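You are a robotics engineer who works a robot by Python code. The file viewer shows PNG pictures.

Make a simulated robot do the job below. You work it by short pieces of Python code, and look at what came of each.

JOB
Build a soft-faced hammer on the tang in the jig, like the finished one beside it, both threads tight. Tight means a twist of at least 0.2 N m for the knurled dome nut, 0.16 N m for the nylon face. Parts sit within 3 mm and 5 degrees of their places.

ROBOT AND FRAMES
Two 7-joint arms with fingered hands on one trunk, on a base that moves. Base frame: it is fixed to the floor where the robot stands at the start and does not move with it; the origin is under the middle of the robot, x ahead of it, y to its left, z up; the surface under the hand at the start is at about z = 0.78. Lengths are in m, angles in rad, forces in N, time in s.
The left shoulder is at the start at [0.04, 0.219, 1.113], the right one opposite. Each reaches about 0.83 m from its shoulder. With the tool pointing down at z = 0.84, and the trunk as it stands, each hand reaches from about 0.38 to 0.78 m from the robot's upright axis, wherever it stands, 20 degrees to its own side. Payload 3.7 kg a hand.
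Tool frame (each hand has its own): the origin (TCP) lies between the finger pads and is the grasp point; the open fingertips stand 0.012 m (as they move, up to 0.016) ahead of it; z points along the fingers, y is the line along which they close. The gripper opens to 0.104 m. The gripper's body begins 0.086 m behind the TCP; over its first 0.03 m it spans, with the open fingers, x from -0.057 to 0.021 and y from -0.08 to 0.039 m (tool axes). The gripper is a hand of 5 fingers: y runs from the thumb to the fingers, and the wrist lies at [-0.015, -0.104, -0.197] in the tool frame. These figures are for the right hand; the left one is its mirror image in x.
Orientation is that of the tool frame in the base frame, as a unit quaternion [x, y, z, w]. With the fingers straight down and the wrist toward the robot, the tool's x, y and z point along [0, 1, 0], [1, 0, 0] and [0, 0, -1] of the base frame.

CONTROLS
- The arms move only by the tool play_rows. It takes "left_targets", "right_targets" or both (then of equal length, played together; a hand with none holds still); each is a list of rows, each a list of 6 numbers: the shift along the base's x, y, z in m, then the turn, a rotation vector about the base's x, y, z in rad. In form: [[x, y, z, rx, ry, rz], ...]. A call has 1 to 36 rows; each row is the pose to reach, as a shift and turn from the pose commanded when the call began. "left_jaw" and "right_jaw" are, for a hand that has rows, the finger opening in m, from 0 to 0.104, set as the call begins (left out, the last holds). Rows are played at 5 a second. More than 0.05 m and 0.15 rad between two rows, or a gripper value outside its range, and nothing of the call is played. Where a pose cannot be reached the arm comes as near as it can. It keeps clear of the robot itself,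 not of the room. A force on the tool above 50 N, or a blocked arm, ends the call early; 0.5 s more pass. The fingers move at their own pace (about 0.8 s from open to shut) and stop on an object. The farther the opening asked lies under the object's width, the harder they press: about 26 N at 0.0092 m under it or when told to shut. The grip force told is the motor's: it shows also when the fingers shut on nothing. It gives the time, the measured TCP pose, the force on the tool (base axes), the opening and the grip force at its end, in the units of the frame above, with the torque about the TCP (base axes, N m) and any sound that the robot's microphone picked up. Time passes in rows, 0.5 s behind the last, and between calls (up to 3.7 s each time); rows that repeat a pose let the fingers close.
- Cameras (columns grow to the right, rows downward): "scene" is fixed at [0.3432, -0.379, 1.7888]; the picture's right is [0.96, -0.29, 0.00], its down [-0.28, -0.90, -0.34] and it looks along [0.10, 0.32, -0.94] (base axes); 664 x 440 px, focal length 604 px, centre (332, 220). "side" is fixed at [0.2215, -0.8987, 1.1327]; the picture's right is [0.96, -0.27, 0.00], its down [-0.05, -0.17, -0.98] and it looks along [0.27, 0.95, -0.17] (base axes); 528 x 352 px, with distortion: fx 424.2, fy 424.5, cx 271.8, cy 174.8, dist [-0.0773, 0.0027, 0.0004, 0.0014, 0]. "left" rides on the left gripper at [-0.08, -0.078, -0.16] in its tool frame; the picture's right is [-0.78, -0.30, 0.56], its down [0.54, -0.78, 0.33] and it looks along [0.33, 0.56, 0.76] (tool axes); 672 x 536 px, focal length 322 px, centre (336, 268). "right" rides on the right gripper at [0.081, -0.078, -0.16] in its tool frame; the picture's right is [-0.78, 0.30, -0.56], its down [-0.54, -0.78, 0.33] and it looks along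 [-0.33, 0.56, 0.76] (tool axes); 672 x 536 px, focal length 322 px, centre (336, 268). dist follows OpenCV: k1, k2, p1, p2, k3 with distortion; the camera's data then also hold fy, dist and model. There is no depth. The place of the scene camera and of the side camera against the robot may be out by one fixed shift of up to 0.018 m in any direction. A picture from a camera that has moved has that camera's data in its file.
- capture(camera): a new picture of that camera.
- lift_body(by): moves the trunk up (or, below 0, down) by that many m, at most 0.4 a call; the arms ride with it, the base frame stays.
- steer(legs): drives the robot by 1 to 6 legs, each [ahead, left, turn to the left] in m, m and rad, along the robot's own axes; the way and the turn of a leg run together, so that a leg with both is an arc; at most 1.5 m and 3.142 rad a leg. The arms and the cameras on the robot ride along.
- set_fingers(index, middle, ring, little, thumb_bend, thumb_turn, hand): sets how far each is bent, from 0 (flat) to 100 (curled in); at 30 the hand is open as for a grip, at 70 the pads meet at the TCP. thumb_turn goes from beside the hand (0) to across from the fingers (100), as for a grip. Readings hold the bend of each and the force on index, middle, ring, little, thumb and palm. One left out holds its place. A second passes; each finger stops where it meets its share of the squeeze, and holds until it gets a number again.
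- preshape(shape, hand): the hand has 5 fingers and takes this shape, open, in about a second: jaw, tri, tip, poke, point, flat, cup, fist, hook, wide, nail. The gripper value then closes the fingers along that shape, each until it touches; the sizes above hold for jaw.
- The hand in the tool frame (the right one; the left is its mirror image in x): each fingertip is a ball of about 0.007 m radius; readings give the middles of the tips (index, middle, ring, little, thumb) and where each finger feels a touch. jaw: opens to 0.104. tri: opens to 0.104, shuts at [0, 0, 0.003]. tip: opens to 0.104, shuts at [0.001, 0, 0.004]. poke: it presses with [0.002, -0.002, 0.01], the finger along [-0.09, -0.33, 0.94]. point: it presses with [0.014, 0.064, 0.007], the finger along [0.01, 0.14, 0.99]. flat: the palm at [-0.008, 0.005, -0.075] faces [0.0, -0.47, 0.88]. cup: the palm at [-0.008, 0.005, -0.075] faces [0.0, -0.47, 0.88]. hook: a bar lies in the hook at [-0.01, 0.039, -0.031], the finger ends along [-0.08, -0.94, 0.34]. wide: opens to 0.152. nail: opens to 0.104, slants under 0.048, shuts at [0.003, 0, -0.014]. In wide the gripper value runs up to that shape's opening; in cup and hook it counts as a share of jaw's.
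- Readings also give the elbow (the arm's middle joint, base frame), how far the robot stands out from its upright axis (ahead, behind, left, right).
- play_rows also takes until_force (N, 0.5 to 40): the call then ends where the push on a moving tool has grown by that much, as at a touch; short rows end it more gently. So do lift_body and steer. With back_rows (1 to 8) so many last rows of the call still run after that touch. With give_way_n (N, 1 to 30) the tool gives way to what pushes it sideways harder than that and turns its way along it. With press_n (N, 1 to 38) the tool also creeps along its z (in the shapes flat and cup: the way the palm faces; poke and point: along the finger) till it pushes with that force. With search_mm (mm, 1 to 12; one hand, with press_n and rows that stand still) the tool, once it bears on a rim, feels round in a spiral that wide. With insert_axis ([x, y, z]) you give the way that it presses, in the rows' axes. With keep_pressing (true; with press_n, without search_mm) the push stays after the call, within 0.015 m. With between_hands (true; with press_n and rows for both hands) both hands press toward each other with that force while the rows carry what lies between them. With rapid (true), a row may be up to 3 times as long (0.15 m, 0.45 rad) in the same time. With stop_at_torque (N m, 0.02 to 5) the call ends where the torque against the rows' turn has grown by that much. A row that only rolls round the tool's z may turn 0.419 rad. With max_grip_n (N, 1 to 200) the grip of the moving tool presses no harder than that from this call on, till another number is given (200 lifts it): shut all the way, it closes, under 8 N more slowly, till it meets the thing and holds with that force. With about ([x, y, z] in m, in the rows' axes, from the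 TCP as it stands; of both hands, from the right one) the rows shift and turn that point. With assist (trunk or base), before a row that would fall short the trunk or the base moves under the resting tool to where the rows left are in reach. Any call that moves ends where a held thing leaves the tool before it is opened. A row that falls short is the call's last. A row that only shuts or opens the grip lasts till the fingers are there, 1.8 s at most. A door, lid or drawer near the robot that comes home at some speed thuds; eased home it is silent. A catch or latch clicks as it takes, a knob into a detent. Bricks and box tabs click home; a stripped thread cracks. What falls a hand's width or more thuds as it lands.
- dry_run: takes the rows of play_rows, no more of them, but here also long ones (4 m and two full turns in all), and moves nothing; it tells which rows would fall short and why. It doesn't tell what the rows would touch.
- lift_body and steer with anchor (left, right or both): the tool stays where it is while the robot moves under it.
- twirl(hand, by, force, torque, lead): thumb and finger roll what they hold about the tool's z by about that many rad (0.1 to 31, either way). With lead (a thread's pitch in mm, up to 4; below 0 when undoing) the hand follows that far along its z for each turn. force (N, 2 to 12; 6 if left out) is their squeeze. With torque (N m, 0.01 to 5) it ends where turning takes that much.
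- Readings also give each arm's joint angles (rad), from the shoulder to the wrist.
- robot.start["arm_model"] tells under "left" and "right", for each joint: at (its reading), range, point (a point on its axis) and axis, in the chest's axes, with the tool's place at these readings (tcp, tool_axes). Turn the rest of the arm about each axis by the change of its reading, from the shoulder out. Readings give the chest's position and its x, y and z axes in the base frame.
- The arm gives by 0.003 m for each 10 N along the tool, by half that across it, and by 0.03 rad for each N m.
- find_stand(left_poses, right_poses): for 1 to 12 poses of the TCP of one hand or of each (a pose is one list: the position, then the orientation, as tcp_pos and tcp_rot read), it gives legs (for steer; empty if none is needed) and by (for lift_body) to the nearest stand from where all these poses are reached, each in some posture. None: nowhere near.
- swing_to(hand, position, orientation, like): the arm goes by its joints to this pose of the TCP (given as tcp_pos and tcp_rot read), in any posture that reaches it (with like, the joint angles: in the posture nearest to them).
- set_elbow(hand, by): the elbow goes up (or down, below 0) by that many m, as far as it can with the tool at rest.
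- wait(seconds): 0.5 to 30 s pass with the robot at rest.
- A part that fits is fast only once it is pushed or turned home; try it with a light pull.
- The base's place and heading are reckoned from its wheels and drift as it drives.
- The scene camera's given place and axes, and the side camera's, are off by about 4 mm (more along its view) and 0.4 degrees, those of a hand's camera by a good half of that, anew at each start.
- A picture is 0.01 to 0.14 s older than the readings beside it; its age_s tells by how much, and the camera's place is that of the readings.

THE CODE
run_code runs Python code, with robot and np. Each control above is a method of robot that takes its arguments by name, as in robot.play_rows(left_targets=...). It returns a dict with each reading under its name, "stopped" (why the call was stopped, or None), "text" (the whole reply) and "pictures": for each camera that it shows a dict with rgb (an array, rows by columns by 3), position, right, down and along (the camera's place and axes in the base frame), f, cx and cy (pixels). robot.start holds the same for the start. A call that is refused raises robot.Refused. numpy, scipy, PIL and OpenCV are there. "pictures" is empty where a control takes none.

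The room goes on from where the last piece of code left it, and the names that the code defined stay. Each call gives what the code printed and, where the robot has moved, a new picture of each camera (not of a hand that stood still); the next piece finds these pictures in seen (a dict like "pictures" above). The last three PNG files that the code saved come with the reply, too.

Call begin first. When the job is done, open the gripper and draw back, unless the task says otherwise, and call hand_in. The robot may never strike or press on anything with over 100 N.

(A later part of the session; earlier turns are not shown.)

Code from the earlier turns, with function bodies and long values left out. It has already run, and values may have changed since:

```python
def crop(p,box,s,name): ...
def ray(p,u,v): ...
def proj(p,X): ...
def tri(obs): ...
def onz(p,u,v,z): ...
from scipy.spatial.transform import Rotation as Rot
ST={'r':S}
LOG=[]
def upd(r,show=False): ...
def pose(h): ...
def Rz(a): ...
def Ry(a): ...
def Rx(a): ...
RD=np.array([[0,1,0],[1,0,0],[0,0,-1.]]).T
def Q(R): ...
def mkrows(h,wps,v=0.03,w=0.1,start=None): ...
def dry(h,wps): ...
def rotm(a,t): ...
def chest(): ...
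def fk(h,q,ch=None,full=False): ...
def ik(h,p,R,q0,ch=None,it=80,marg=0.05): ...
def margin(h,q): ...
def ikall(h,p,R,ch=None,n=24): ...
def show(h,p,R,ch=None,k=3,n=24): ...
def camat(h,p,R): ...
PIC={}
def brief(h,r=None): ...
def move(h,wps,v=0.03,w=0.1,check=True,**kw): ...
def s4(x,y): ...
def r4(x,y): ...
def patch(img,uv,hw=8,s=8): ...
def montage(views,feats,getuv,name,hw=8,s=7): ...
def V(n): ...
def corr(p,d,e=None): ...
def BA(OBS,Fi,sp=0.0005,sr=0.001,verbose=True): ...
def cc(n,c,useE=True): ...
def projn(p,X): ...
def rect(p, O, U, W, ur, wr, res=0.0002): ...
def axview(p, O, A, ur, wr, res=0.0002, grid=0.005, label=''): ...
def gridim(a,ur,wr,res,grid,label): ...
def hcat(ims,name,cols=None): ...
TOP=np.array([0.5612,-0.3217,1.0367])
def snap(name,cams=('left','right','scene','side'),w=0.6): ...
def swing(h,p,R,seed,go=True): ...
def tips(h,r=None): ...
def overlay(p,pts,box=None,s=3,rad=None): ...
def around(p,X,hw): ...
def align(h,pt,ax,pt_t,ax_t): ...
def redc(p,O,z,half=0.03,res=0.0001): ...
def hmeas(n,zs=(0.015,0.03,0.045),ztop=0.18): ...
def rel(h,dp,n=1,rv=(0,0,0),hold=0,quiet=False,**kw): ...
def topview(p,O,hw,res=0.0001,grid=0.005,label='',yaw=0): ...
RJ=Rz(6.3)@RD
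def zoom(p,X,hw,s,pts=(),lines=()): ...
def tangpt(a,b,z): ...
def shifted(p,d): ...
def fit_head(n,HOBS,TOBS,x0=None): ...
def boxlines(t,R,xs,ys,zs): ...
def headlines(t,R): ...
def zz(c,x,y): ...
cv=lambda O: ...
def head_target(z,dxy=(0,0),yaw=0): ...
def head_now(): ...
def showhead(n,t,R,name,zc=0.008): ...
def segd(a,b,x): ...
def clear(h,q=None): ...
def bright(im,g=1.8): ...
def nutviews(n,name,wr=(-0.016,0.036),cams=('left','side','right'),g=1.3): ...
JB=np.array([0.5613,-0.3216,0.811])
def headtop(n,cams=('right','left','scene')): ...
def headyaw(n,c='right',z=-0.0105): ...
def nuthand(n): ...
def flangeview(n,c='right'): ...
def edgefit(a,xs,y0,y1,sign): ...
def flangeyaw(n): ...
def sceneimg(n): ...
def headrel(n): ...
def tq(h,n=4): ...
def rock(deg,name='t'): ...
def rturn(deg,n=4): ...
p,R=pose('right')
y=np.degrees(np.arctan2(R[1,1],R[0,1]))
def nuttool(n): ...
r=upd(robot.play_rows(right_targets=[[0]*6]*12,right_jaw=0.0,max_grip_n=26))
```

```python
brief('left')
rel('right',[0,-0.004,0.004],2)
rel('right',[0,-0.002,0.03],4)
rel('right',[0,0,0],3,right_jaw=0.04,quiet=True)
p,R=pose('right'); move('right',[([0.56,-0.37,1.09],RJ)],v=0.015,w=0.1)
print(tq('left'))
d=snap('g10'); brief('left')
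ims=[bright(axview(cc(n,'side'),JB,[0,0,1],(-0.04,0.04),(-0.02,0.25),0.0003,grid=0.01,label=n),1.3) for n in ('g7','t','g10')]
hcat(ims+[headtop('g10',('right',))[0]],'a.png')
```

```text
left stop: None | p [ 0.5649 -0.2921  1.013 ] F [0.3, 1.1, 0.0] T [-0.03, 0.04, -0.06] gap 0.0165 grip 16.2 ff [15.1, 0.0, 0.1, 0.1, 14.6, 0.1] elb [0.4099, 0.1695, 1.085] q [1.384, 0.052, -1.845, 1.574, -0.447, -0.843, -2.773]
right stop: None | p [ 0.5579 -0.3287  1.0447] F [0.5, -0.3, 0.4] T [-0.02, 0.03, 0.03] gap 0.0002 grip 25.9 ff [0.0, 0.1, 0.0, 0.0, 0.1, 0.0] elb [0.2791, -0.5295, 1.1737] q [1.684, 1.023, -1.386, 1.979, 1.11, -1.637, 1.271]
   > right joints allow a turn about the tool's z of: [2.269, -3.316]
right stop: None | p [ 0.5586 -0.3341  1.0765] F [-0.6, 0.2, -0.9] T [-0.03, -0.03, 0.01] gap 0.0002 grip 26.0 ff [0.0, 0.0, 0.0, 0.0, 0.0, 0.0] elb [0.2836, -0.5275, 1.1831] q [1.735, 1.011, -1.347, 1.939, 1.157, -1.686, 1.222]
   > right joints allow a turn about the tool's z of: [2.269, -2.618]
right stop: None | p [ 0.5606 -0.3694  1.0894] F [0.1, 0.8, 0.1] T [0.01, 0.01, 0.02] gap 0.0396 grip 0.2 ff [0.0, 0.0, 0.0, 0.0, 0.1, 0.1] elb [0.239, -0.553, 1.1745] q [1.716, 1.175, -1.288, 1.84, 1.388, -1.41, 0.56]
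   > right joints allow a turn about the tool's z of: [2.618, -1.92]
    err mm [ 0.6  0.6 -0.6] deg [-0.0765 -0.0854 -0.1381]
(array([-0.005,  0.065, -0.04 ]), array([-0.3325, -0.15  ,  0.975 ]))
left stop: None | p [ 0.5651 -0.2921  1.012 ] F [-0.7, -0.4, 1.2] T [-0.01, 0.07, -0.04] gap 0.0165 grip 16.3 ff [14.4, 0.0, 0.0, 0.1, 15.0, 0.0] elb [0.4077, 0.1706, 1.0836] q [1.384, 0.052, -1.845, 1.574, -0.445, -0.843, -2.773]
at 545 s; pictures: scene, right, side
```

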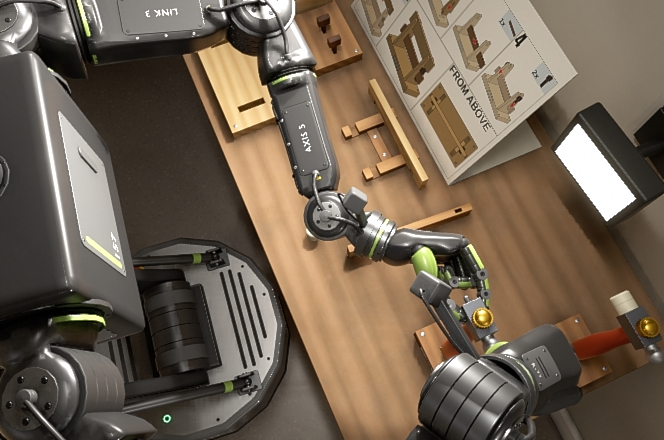

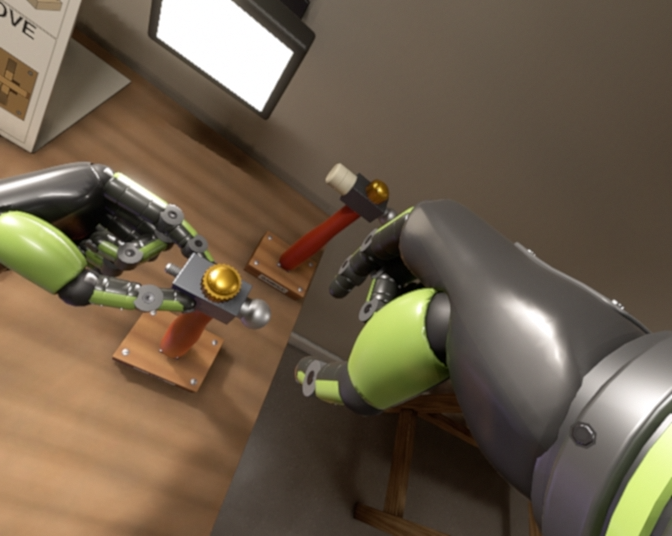

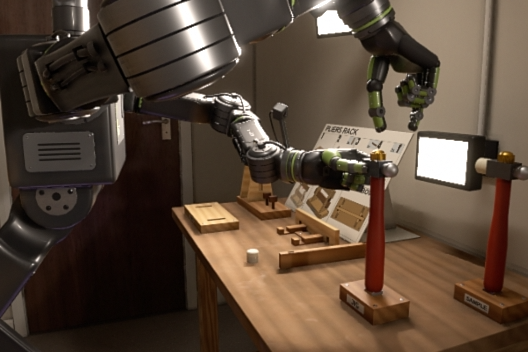

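View /workdir/runs/start0/a.png

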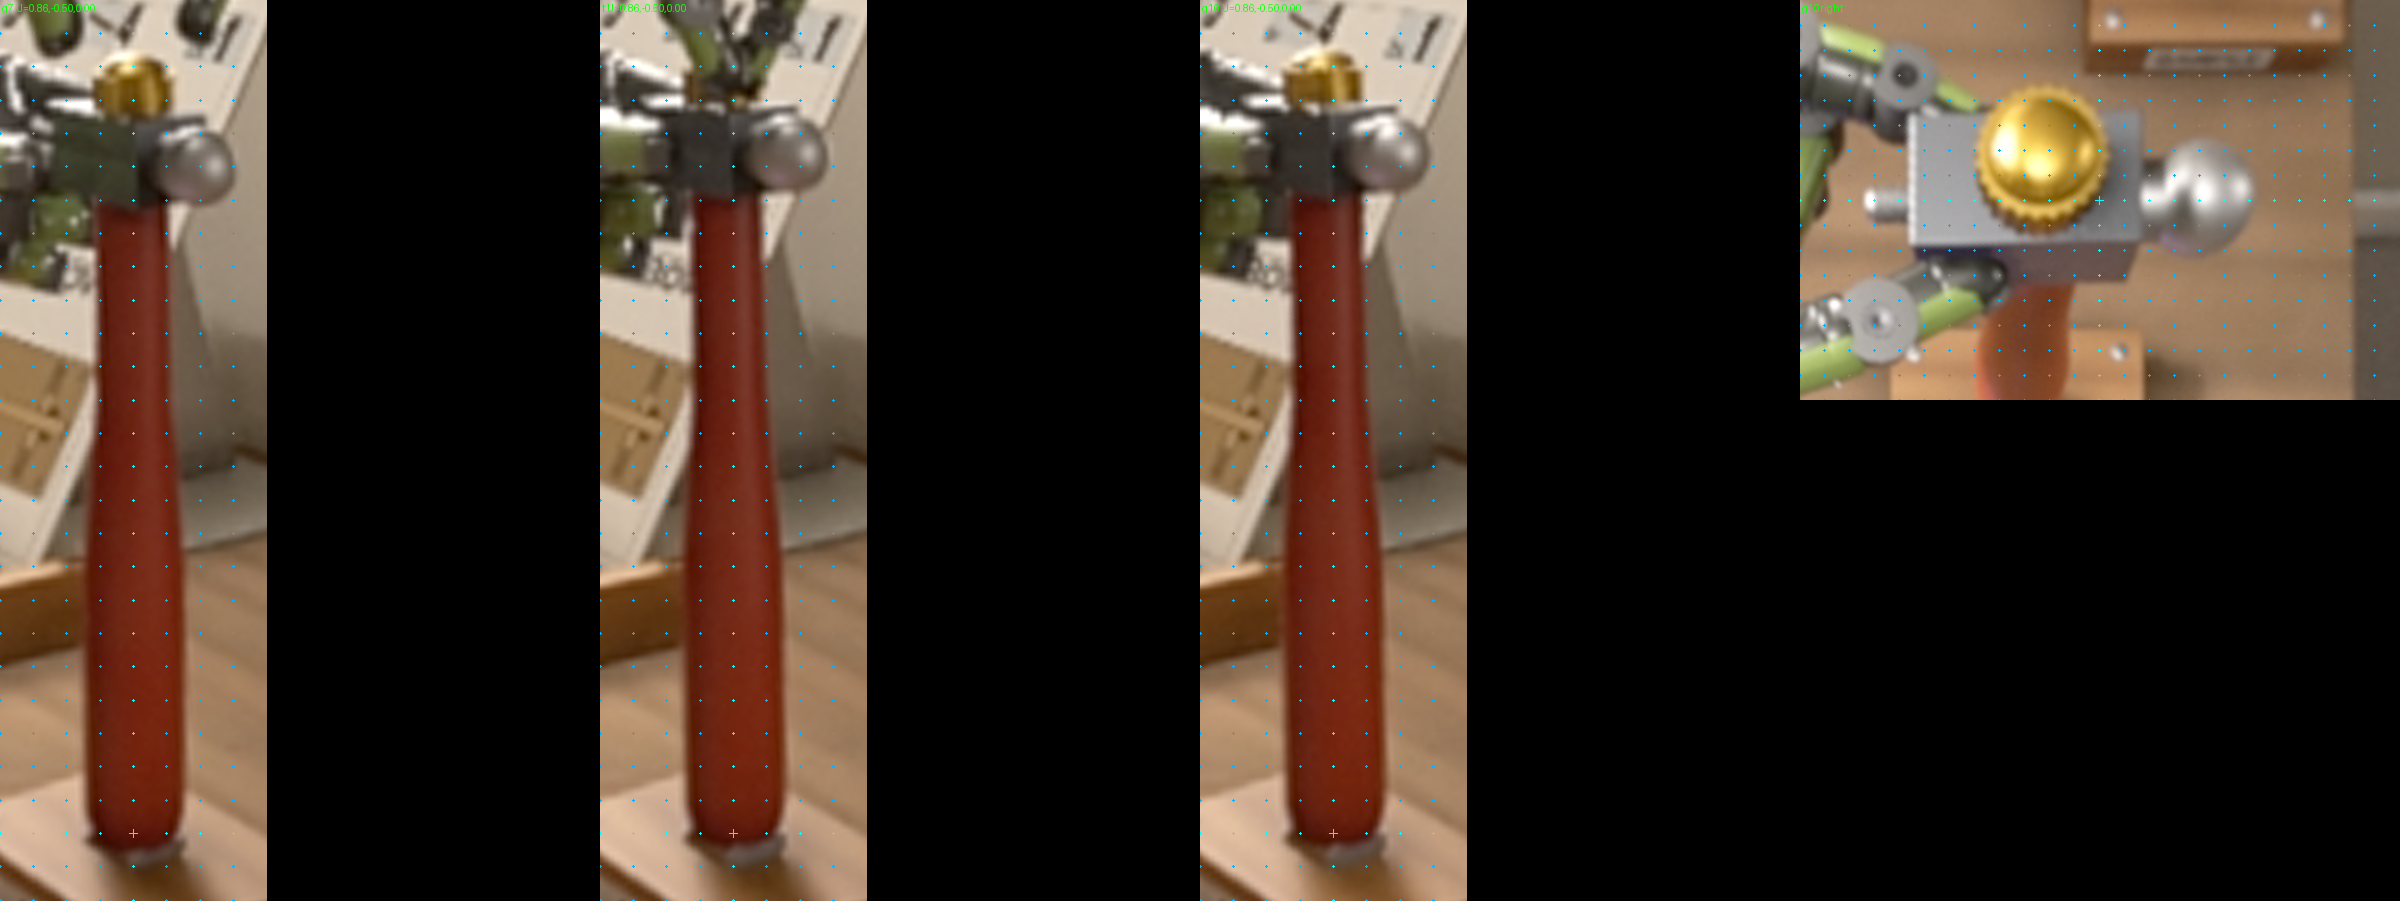

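```python
def upd(r,show=False):
    ST['r']=r; LOG.append(r['text'])
    extra=[l for l in r['text'].split('\n') if l.strip() and not any(l.startswith(x) for x in ('left_','right_','clock','trunk travel','robot x','stands out','chest ','left joints allow','right joints allow'))]
    if r['stopped'] or extra: print('  !!',r['stopped'],extra)
    return r
rel('left',[-0.0032,-0.0115,-0.0005],8,until_force=5)
print(tq('left'))
rel('left',[0,0,0],4,left_jaw=0.042)
d=snap('g11',w=1.5); print(headyaw('g11'))
ims=[bright(axview(cc(n,'side'),JB,[0,0,1],(-0.04,0.04),(-0.02,0.25),0.0003,grid=0.01,label=n),1.3) for n in ('g7','g11')]
hcat(ims,'a.png'); hcat(headtop('g11',('right','scene')),'b.png')
```

```text
left stop: None | p [ 0.5614 -0.3032  1.0128] F [-0.2, 0.3, 1.9] T [-0.02, 0.02, -0.04] gap 0.0165 grip 16.1 ff [14.5, 0.0, 0.0, 0.0, 14.7, 0.0] elb [0.4069, 0.1547, 1.0868] q [1.382, 0.017, -1.843, 1.55, -0.433, -0.852, -2.78]
   > left joints allow a turn about the tool's z of: [2.269, -1.222]
(array([ 0.0075,  0.095 , -0.015 ]), array([-0.145 ,  0.0725,  1.15  ]))
left stop: None | p [ 0.5617 -0.3045  1.0131] F [0.3, -0.4, 0.7] T [-0.01, 0.04, 0.02] gap 0.042 grip 0.1 ff [0.0, 0.0, 0.0, 0.0, 0.0, 0.0] elb [0.4069, 0.1578, 1.0849] q [1.381, 0.016, -1.843, 1.546, -0.436, -0.853, -2.78]
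   > left joints allow a turn about the tool's z of: [2.269, -1.222]
(np.float64(-0.3), -26.0, np.float64(64.9))
at 553 s; pictures: scene, left, side, a.png, b.png
```

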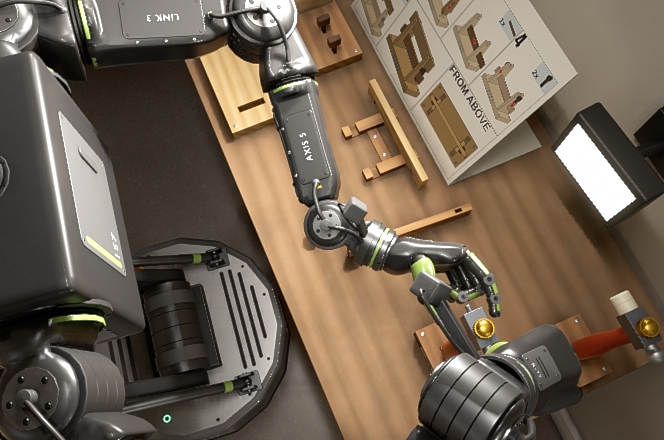

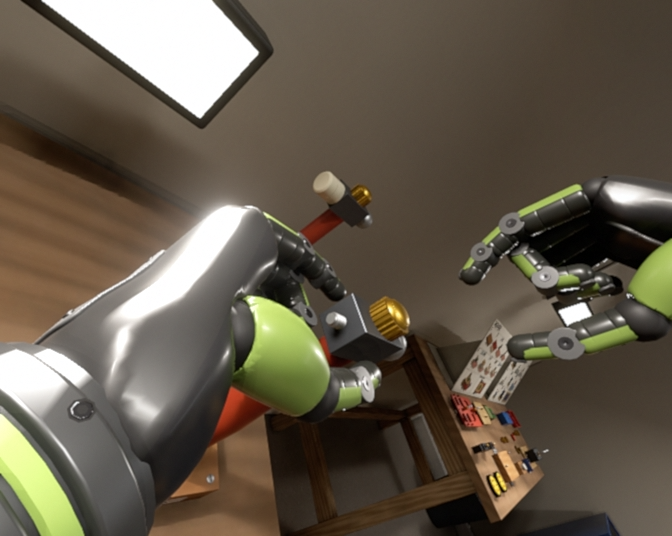

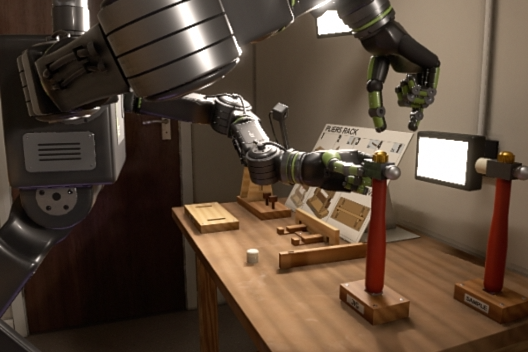

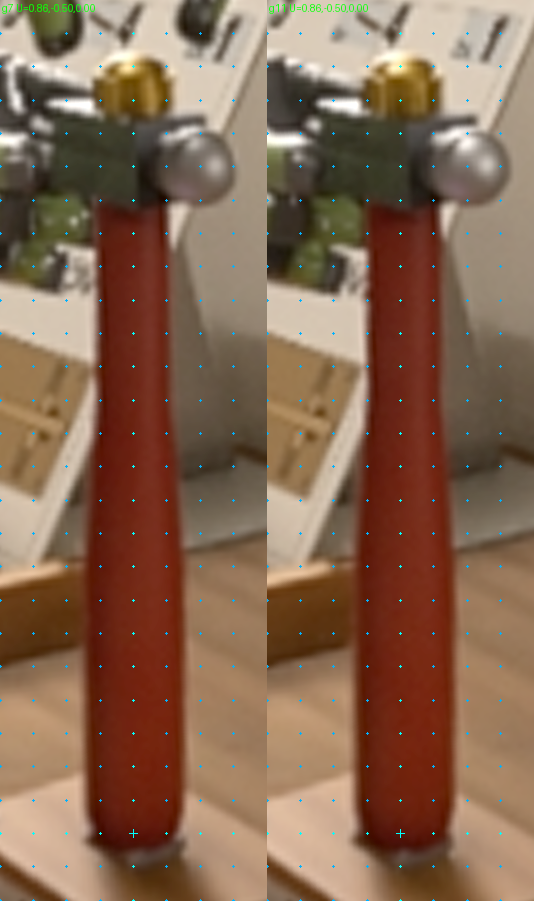

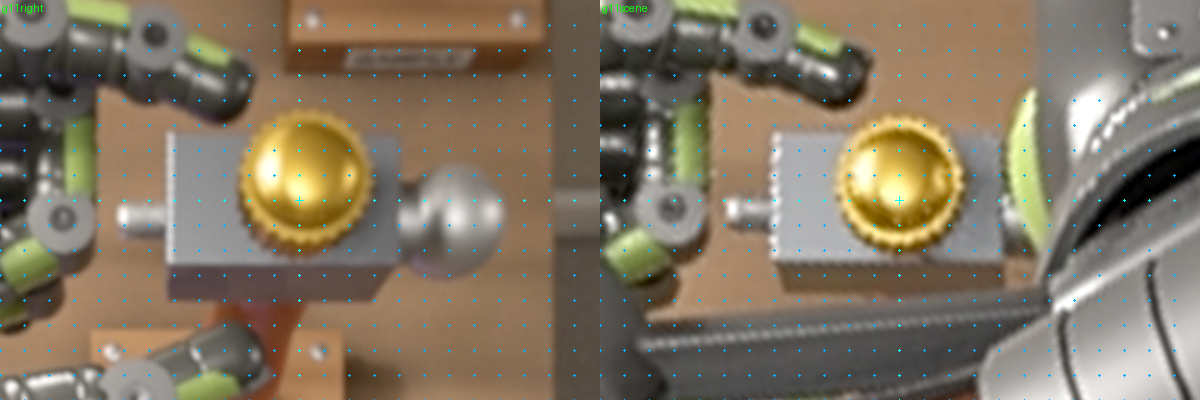

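```python
upd(robot.preshape(shape='tri',hand='right'))
rel('left',[-0.003,0.03,0],4,quiet=True)
RT0=Rz(26)@RD
move('right',[([0.561,-0.3215,1.075],RT0),([0.561,-0.3215,1.052],RT0)],v=0.01,jaw=0.040,hold=1)
d=snap('u1')
hcat([nuttool('u1')]+nuthand('u1')[1:],'a.png'); print(tips('right'))
```

```text
right stop: None | p [ 0.5597 -0.3197  1.0531] F [0.8, -0.5, -0.6] T [0.01, 0.0, 0.0] gap 0.0392 grip 0.0 ff [0.0, 0.1, 0.1, 0.0, 0.0, 0.1] elb [0.2474, -0.5499, 1.1611] q [1.606, 1.136, -1.272, 1.85, 1.496, -1.26, 0.279]
   > right joints allow a turn about the tool's z of: [3.142, -2.443]
    err mm [-1.3  1.8  1.1] deg [-0.2186 -0.1336 -0.0108]
[[ 0.5793 -0.2997  1.0489]
 [ 0.5877 -0.3163  1.0494]
 [ 0.5648 -0.3461  1.1085]
 [ 0.5686 -0.3558  1.116 ]
 [ 0.5344 -0.3319  1.0493]]
at 558 s; pictures: scene, right, left, side, a.png
```

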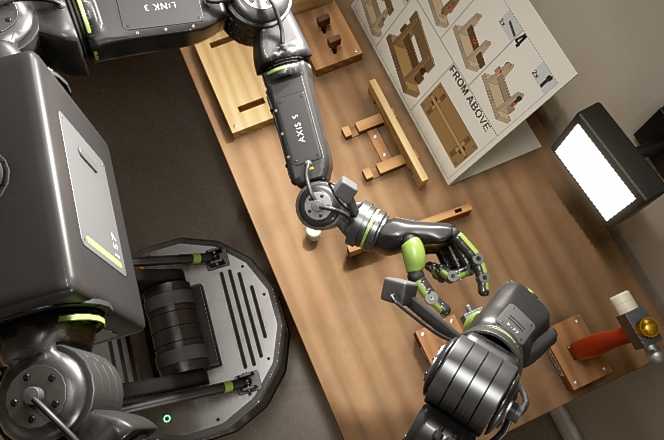

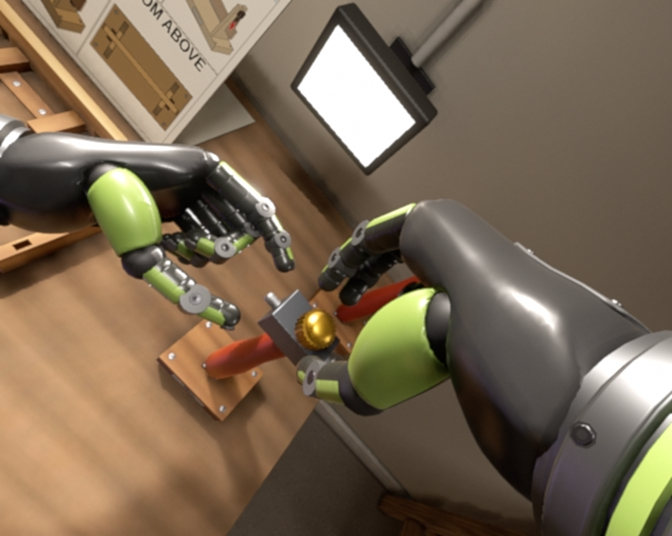

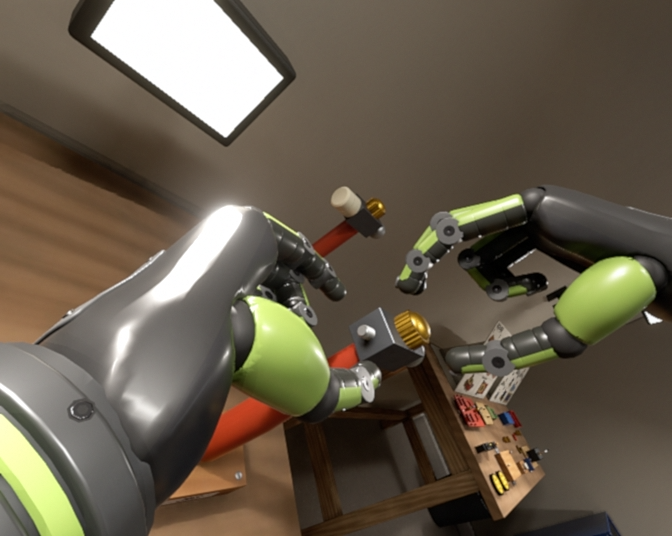

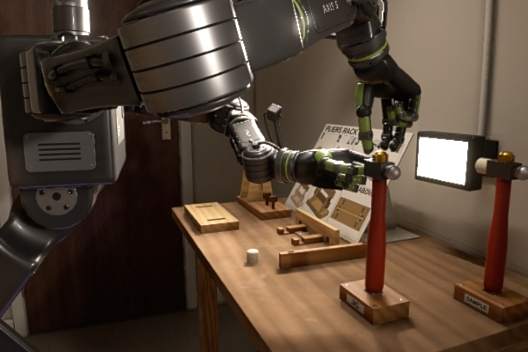

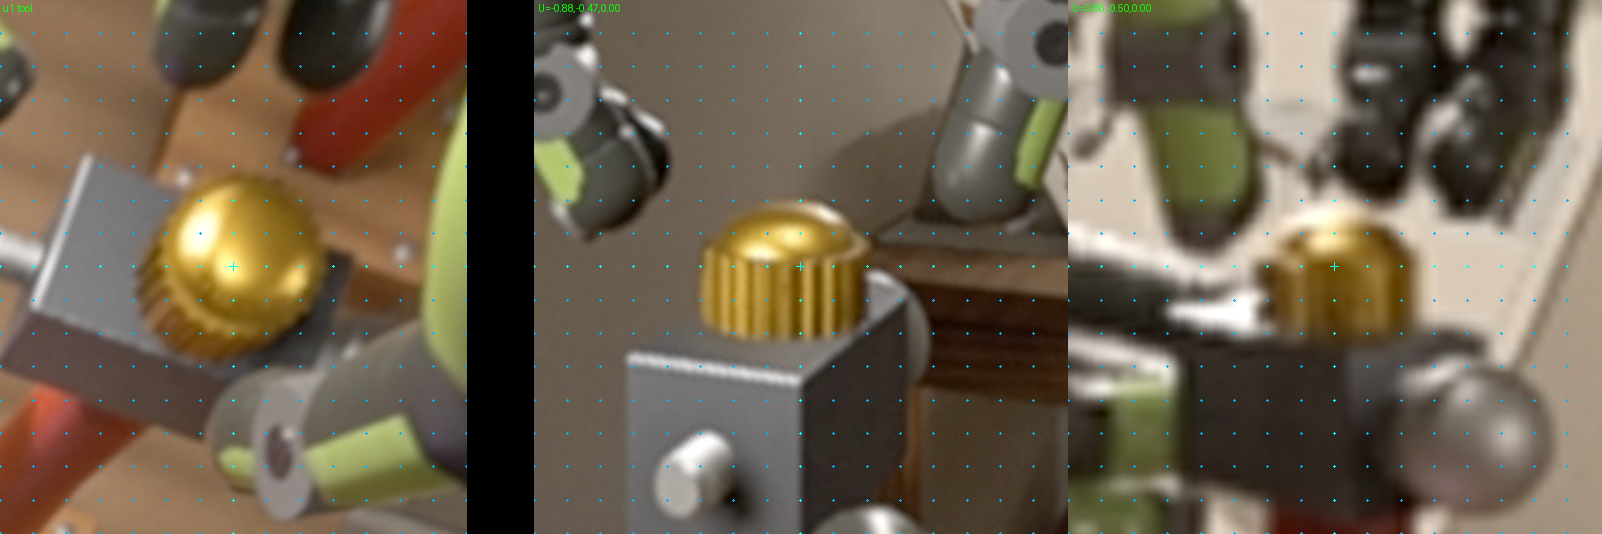

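```python
rel('right',[0.0016,-0.0014,-0.012],6,until_force=3)
r=upd(robot.play_rows(right_targets=[[0]*6]*10,right_jaw=0.0,max_grip_n=22)); brief('right'); print(r.get('right_mean force'),r.get('right_touch'))
def rturn(deg,n=4,name='t'):
    if deg: rel('right',[0,0,0],max(1,int(abs(deg)/2)),rv=(0,0,np.radians(deg)),quiet=True)
    rs=[upd(robot.wait(seconds=0.5)) for i in range(n)]
    T=np.mean([r['right_ft_torque'] for r in rs],0);F=np.mean([r['right_mean force'] for r in rs],0); R=pose('right')[1]
    snap(name,cams=('right','left','side'),w=0); h=headyaw(name); r=ST['r']
    print(deg,'yaw %.1f'%np.degrees(np.arctan2(R[1,1],R[0,1])),'T',T.round(3),'F',F.round(1),'ff',r['right_finger forces'],'gap',r['right_finger_gap'],'head',h[0],h[1],'touch',[t[:2] for t in r.get('right_touch',[]) if t]); return T[2],h[0],F
rturn(0,name='u2')
for i in range(4):
    T,h,F=rturn(-5)
    ff=ST['r']['right_finger forces']
    if abs(T)>0.27 or np.linalg.norm(F[:2])>2.5 or min(ff[0],ff[1])<3: break
hcat([nuttool('u2'),nuttool('t')]+nuthand('t')[1:2],'a.png')
```

```text
right stop: None | p [ 0.5617 -0.3223  1.0406] F [0.5, -0.1, -0.1] T [0.01, -0.01, 0.02] gap 0.0393 grip 0.0 ff [0.0, 0.0, 0.0, 0.0, 0.1, 0.0] elb [0.2469, -0.549, 1.1565] q [1.576, 1.145, -1.279, 1.848, 1.482, -1.23, 0.269]
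   > right joints allow a turn about the tool's z of: [3.142, -2.443]
right stop: None | p [ 0.5613 -0.3218  1.0402] F [-0.6, -0.3, 0.1] T [0.03, 0.02, -0.01] gap 0.0172 grip 15.5 ff [7.8, 6.3, 0.0, 0.1, 14.3, 0.0] elb [0.2469, -0.549, 1.1565] q [1.576, 1.145, -1.279, 1.85, 1.482, -1.23, 0.271]
   > right joints allow a turn about the tool's z of: [3.142, -2.443]
[-0.24, -0.07, 0.07] [[0.0066, 0.0128, 0.0034], [-0.0066, 0.01, 0.0028], None, None, [-0.0002, -0.0109, 0.0029]]
0 yaw 26.0 T [ 0.002  0.017 -0.01 ] F [-0.2 -0.4  0.2] ff [7.7, 6.3, 0.1, 0.0, 14.3, 0.0] gap 0.0172 head -0.4 -26.8 touch [[0.0064, 0.0134], [-0.0069, 0.0096], [0.0003, -0.01]]
-5 yaw 21.2 T [0.017 0.02  0.07 ] F [-0.4  0.2  1.2] ff [12.0, 9.3, 0.0, 0.1, 20.0, 0.0] gap 0.0154 head -1.3 -25.1 touch [[0.0069, 0.012], [-0.0062, 0.0104], [0.0003, -0.011]]
-5 yaw 16.4 T [-0.012  0.015  0.122] F [-0.5 -0.2  2.7] ff [15.1, 9.4, 0.1, 0.0, 21.6, 0.0] gap 0.0149 head -2.8 -26.2 touch [[0.0065, 0.012], [-0.0063, 0.0109], [-0.0005, -0.0107]]
-5 yaw 11.3 T [0.    0.038 0.138] F [-0.5 -0.7  2.7] ff [14.9, 8.0, 0.1, 0.0, 22.3, 0.1] gap 0.015 head -3.3 -28.2 touch [[0.0069, 0.0122], [-0.0061, 0.011], [-0.0001, -0.0114]]
-5 yaw 6.5 T [-0.008  0.005  0.12 ] F [-0.1 -0.8  1.9] ff [15.0, 5.9, 0.0, 0.0, 21.4, 0.1] gap 0.0148 head -2.9 -27.3 touch [[0.0075, 0.0131], [-0.0055, 0.0101], [0.0016, -0.0113]]
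at 576 s; pictures: scene, right, side, a.png
```

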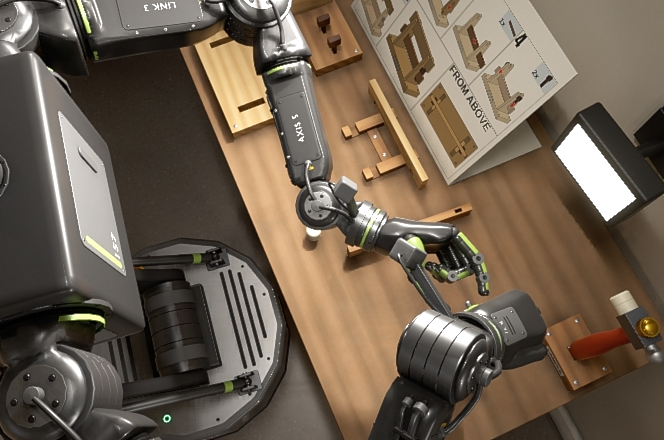

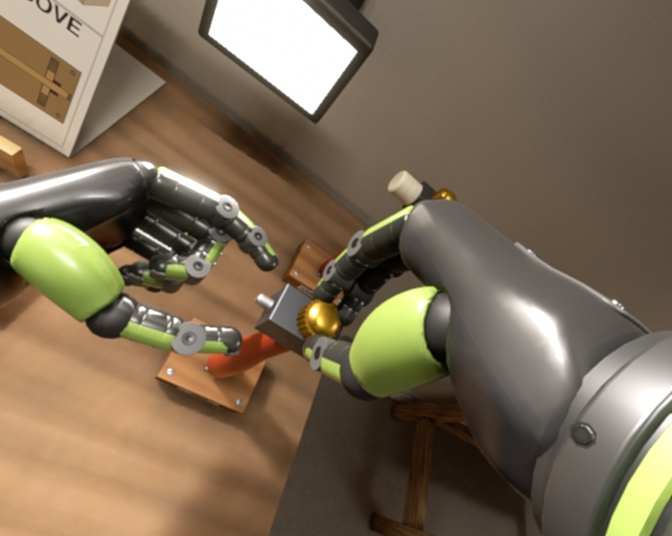

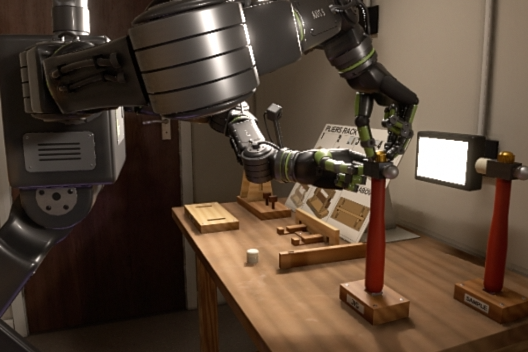

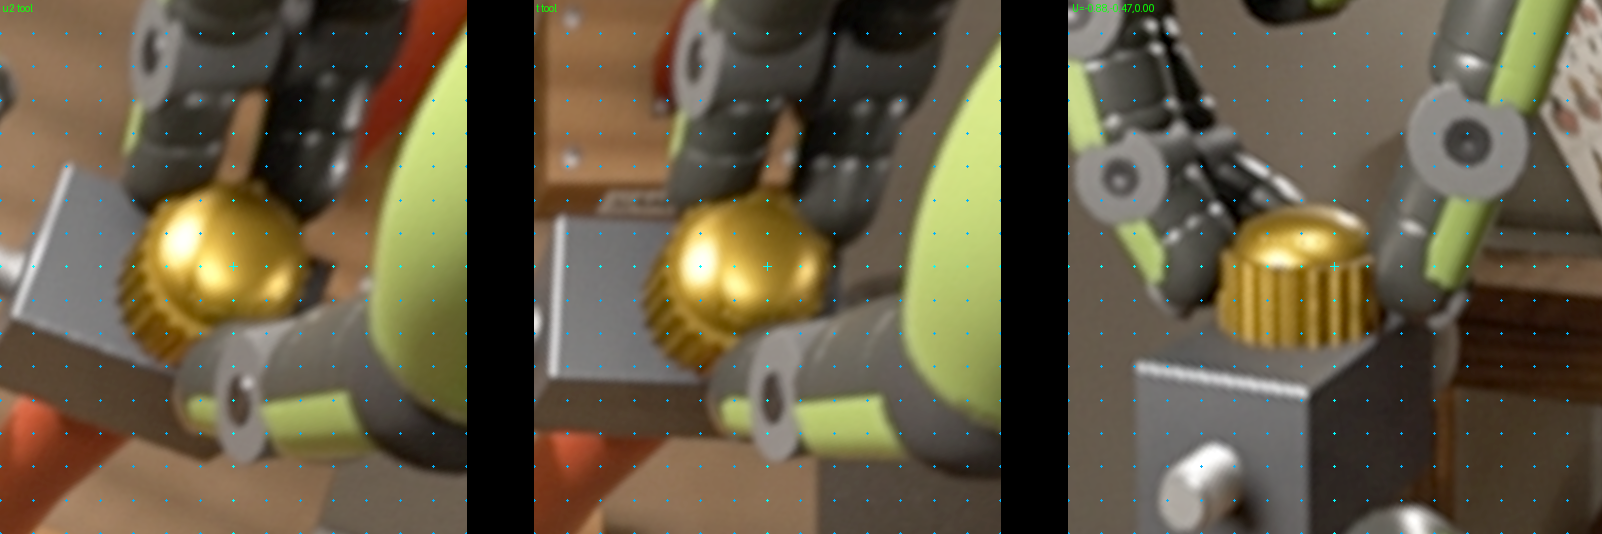

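```python
PIC['v0']=PIC['t']; names=['v0']
for i in range(6):
    nm='v%d'%(i+1); T,h,F=rturn(-4,n=5,name=nm); names.append(nm)
    ff=ST['r']['right_finger forces']
    if abs(T)>0.27 or np.linalg.norm(F[:2])>2.5 or min(ff[0],ff[1])<3: break
hcat([nuttool(n).crop((70,130,400,460)) for n in names],'a.png',4)
hcat([bright(axview(cc(n,'left'),TOP,[0,0,1],(-0.028,0.016),(-0.022,0.012),0.0001,grid=1),1.3) for n in names],'b.png',4)
```

```text
-4 yaw 2.4 T [ 0.004 -0.022  0.134] F [ 0.  -0.9  0.9] ff [14.4, 6.9, 0.0, 0.0, 21.2, 0.0] gap 0.0146 head -3.0 -28.9 touch [[0.007, 0.0125], [-0.0049, 0.0086], [0.0007, -0.0097]]
-4 yaw -1.6 T [-0.01  -0.006  0.156] F [-0.3 -0.5  0.9] ff [14.9, 6.9, 0.0, 0.0, 21.5, 0.0] gap 0.0147 head -2.9 -27.9 touch [[0.0073, 0.0129], [-0.0064, 0.0085], [-0.0004, -0.01]]
-4 yaw -5.8 T [-0.004 -0.018  0.152] F [-0.7 -0.5  1.1] ff [15.4, 6.5, 0.1, 0.0, 22.0, 0.0] gap 0.0147 head -3.3 -28.1 touch [[0.007, 0.0132], [-0.0047, 0.0088], [0.0, -0.0111]]
-4 yaw -9.4 T [-0.006 -0.014  0.168] F [-0.7 -0.5  0.9] ff [15.3, 6.4, 0.1, 0.0, 21.9, 0.0] gap 0.0147 head -3.4 -27.6 touch [[0.0074, 0.0133], [-0.0055, 0.0087], [0.0007, -0.0116]]
-4 yaw -13.5 T [-0.    -0.008  0.194] F [-0.6 -0.8  1.1] ff [15.3, 6.3, 0.0, 0.0, 22.3, 0.1] gap 0.0147 head -3.1 -27.0 touch [[0.0069, 0.0136], [-0.0046, 0.0096], [0.0013, -0.0103]]
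-4 yaw -17.6 T [0.006 0.    0.184] F [-0.6 -0.7  1. ] ff [16.2, 4.3, 0.0, 0.1, 19.9, 0.0] gap 0.0134 head -1.6 -29.0 touch [[0.0083, 0.0136], [-0.0055, 0.007], [0.0018, -0.0113]]
at 595 s; pictures: scene, right, side, a.png, b.png
```

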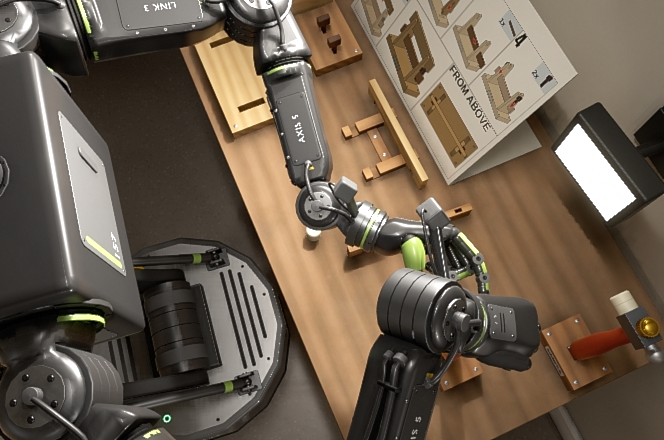

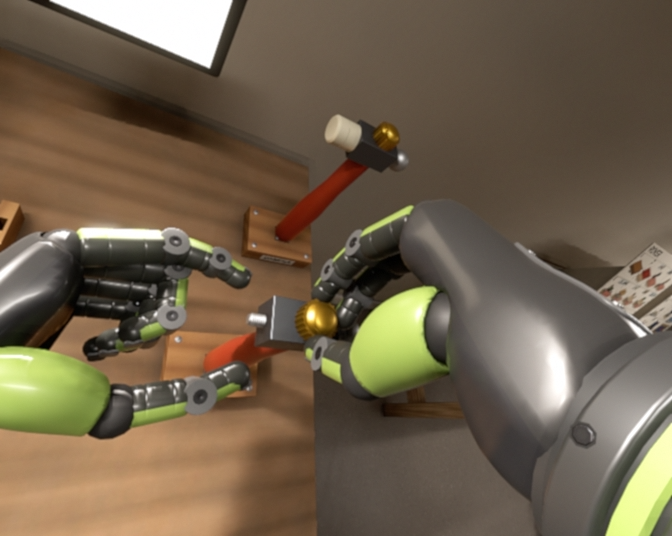

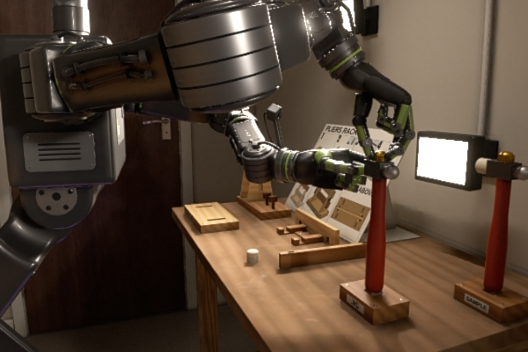

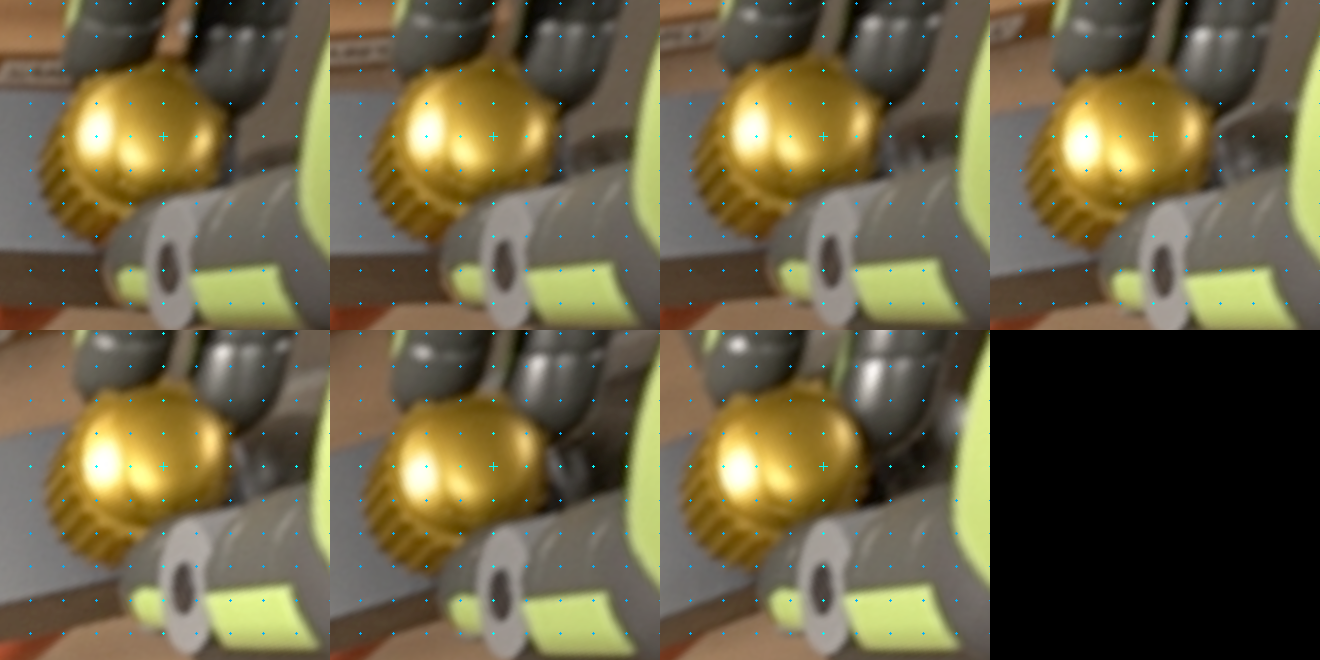

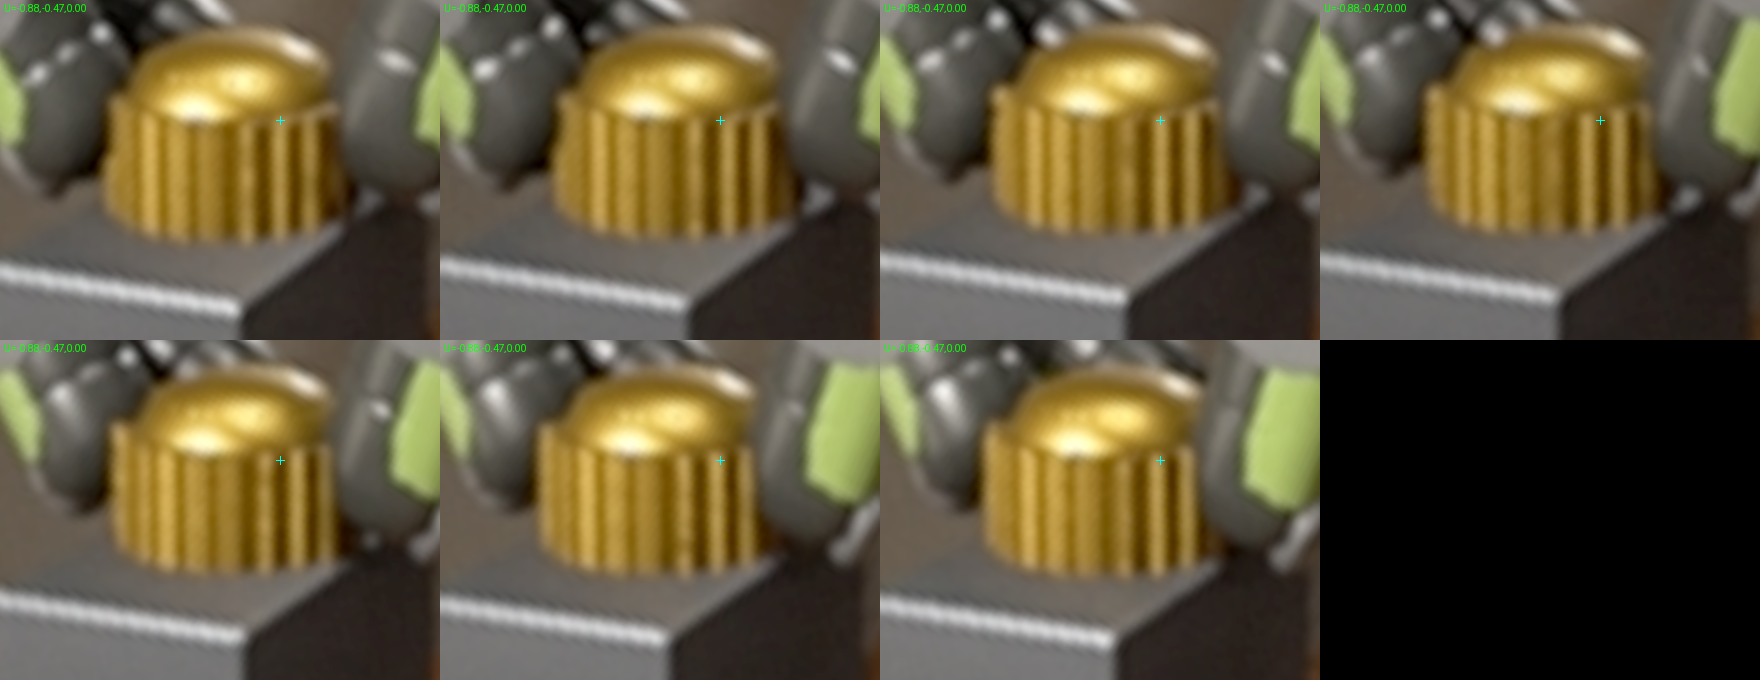

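```python
print(rturn(4,3,'u0'))
rel('right',[0,0,0],1,hold=4,right_jaw=0.040)
rel('right',[0,0,0.003],1,hold=1)
snap('u1')
print(headyaw('u1'))
hcat([nuttool('u1')]+nuthand('u1'),'a.png',2)
```

```text
4 yaw -13.9 T [-0.01  0.01  0.05] F [-0.3 -0.2  1.3] ff [14.2, 3.1, 0.0, 0.0, 14.1, 0.0] gap 0.0145 head -1.1 -27.0 touch [[0.009, 0.0146], [-0.0046, 0.0085], [0.0028, -0.009]]
(np.float64(0.05000000000000001), np.float64(-1.1), array([-0.28  , -0.25  ,  1.2567]))
right stop: None | p [ 0.5622 -0.3218  1.0395] F [0.4, 0.4, 0.2] T [-0.05, -0.02, -0.02] gap 0.0404 grip 0.0 ff [0.0, 0.1, 0.0, 0.0, 0.0, 0.0] elb [0.2804, -0.5264, 1.1594] q [1.609, 1.031, -1.312, 1.976, 1.105, -1.574, 1.129]
   > right joints allow a turn about the tool's z of: [2.443, -3.491]
right stop: None | p [ 0.5636 -0.3228  1.0424] F [-0.3, 0.7, -0.2] T [-0.01, 0.01, -0.01] gap 0.0404 grip 0.1 ff [0.0, 0.0, 0.0, 0.1, 0.0, 0.1] elb [0.2803, -0.5286, 1.1637] q [1.614, 1.028, -1.309, 1.972, 1.11, -1.578, 1.126]
   > right joints allow a turn about the tool's z of: [2.443, -3.142]
(np.float64(-2.2), -27.6, np.float64(98.2))
at 601 s; pictures: scene, right, side, a.png
```

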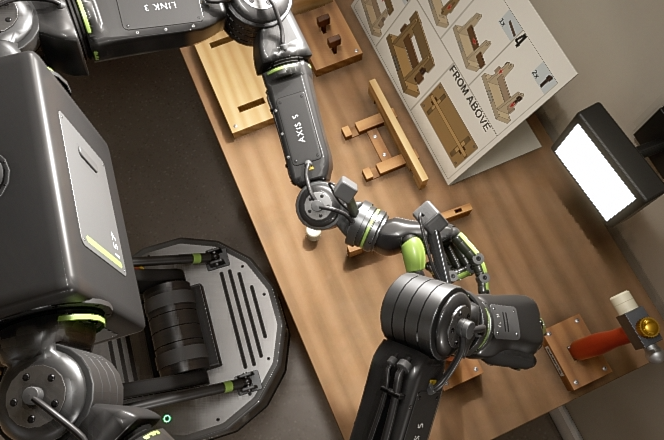

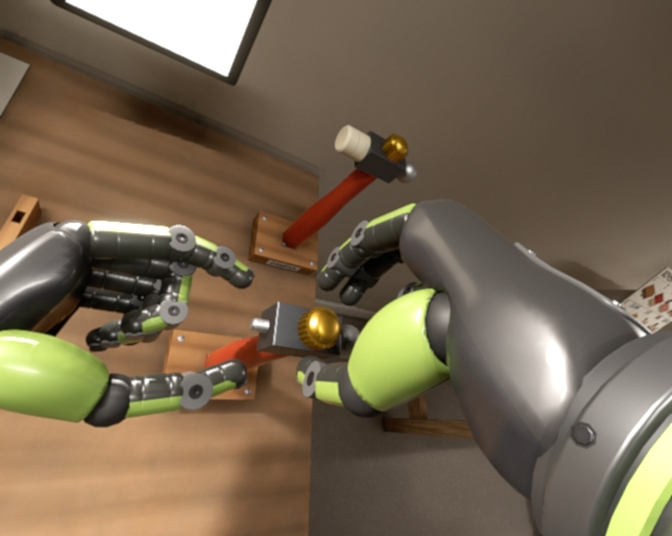

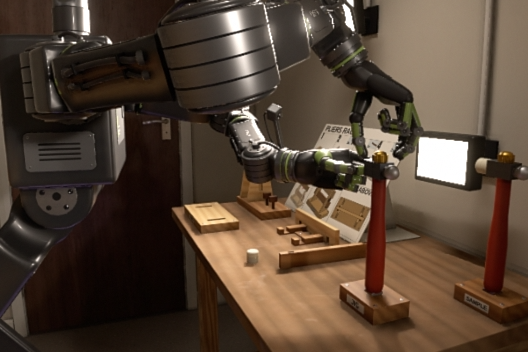

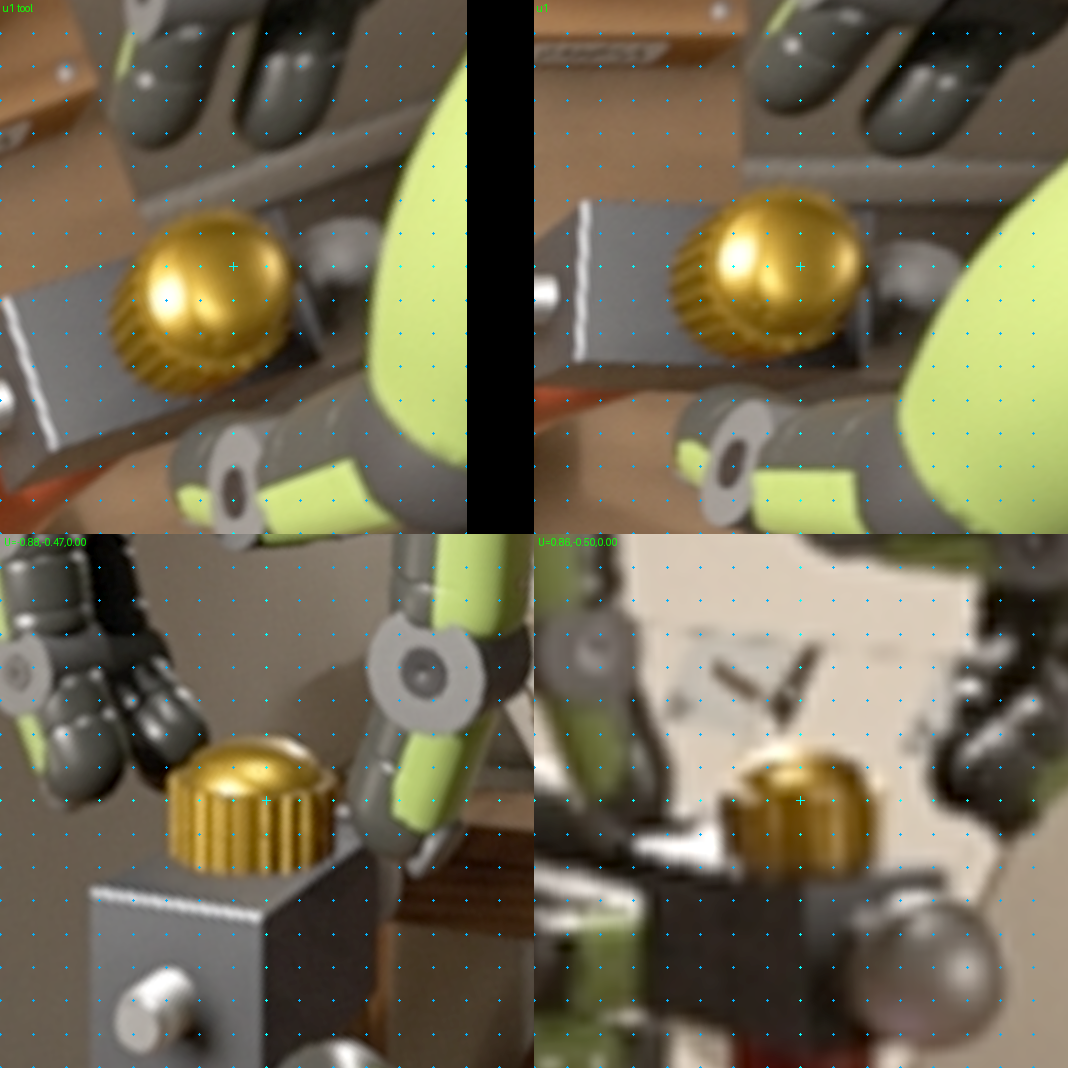

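```python
p,R=pose('right')
move('right',[(np.array([TOP[0]-0.0005,TOP[1]+0.0003,1.0435]),Rz(26)@RD)],v=0.01,w=0.12,hold=2)
brief('right')
snap('u2')
print(headyaw('u2'))
hcat([nuttool('u2')]+nuthand('u2'),'a.png',2)
```

```text
right stop: None | p [ 0.5602 -0.3189  1.0437] F [-0.2, 0.0, 0.2] T [-0.02, 0.01, 0.02] gap 0.0404 grip 0.1 ff [0.0, 0.0, 0.0, 0.0, 0.0, 0.1] elb [0.2505, -0.5493, 1.1514] q [1.532, 1.134, -1.208, 1.848, 1.48, -1.265, 0.271]
   > right joints allow a turn about the tool's z of: [3.142, -2.443]
    err mm [-0.5  2.5  0.2] deg [0.1821 0.2914 0.1471]
right stop: None | p [ 0.5602 -0.3189  1.0437] F [-0.2, 0.0, 0.2] T [-0.02, 0.01, 0.02] gap 0.0404 grip 0.1 ff [0.0, 0.0, 0.0, 0.0, 0.0, 0.1] elb [0.2505, -0.5493, 1.1514] q [1.532, 1.134, -1.208, 1.848, 1.48, -1.265, 0.271]
   > right joints allow a turn about the tool's z of: [3.142, -2.443]
(np.float64(-1.4), -26.2, np.float64(83.9))
at 603 s; pictures: scene, right, side, a.png
```

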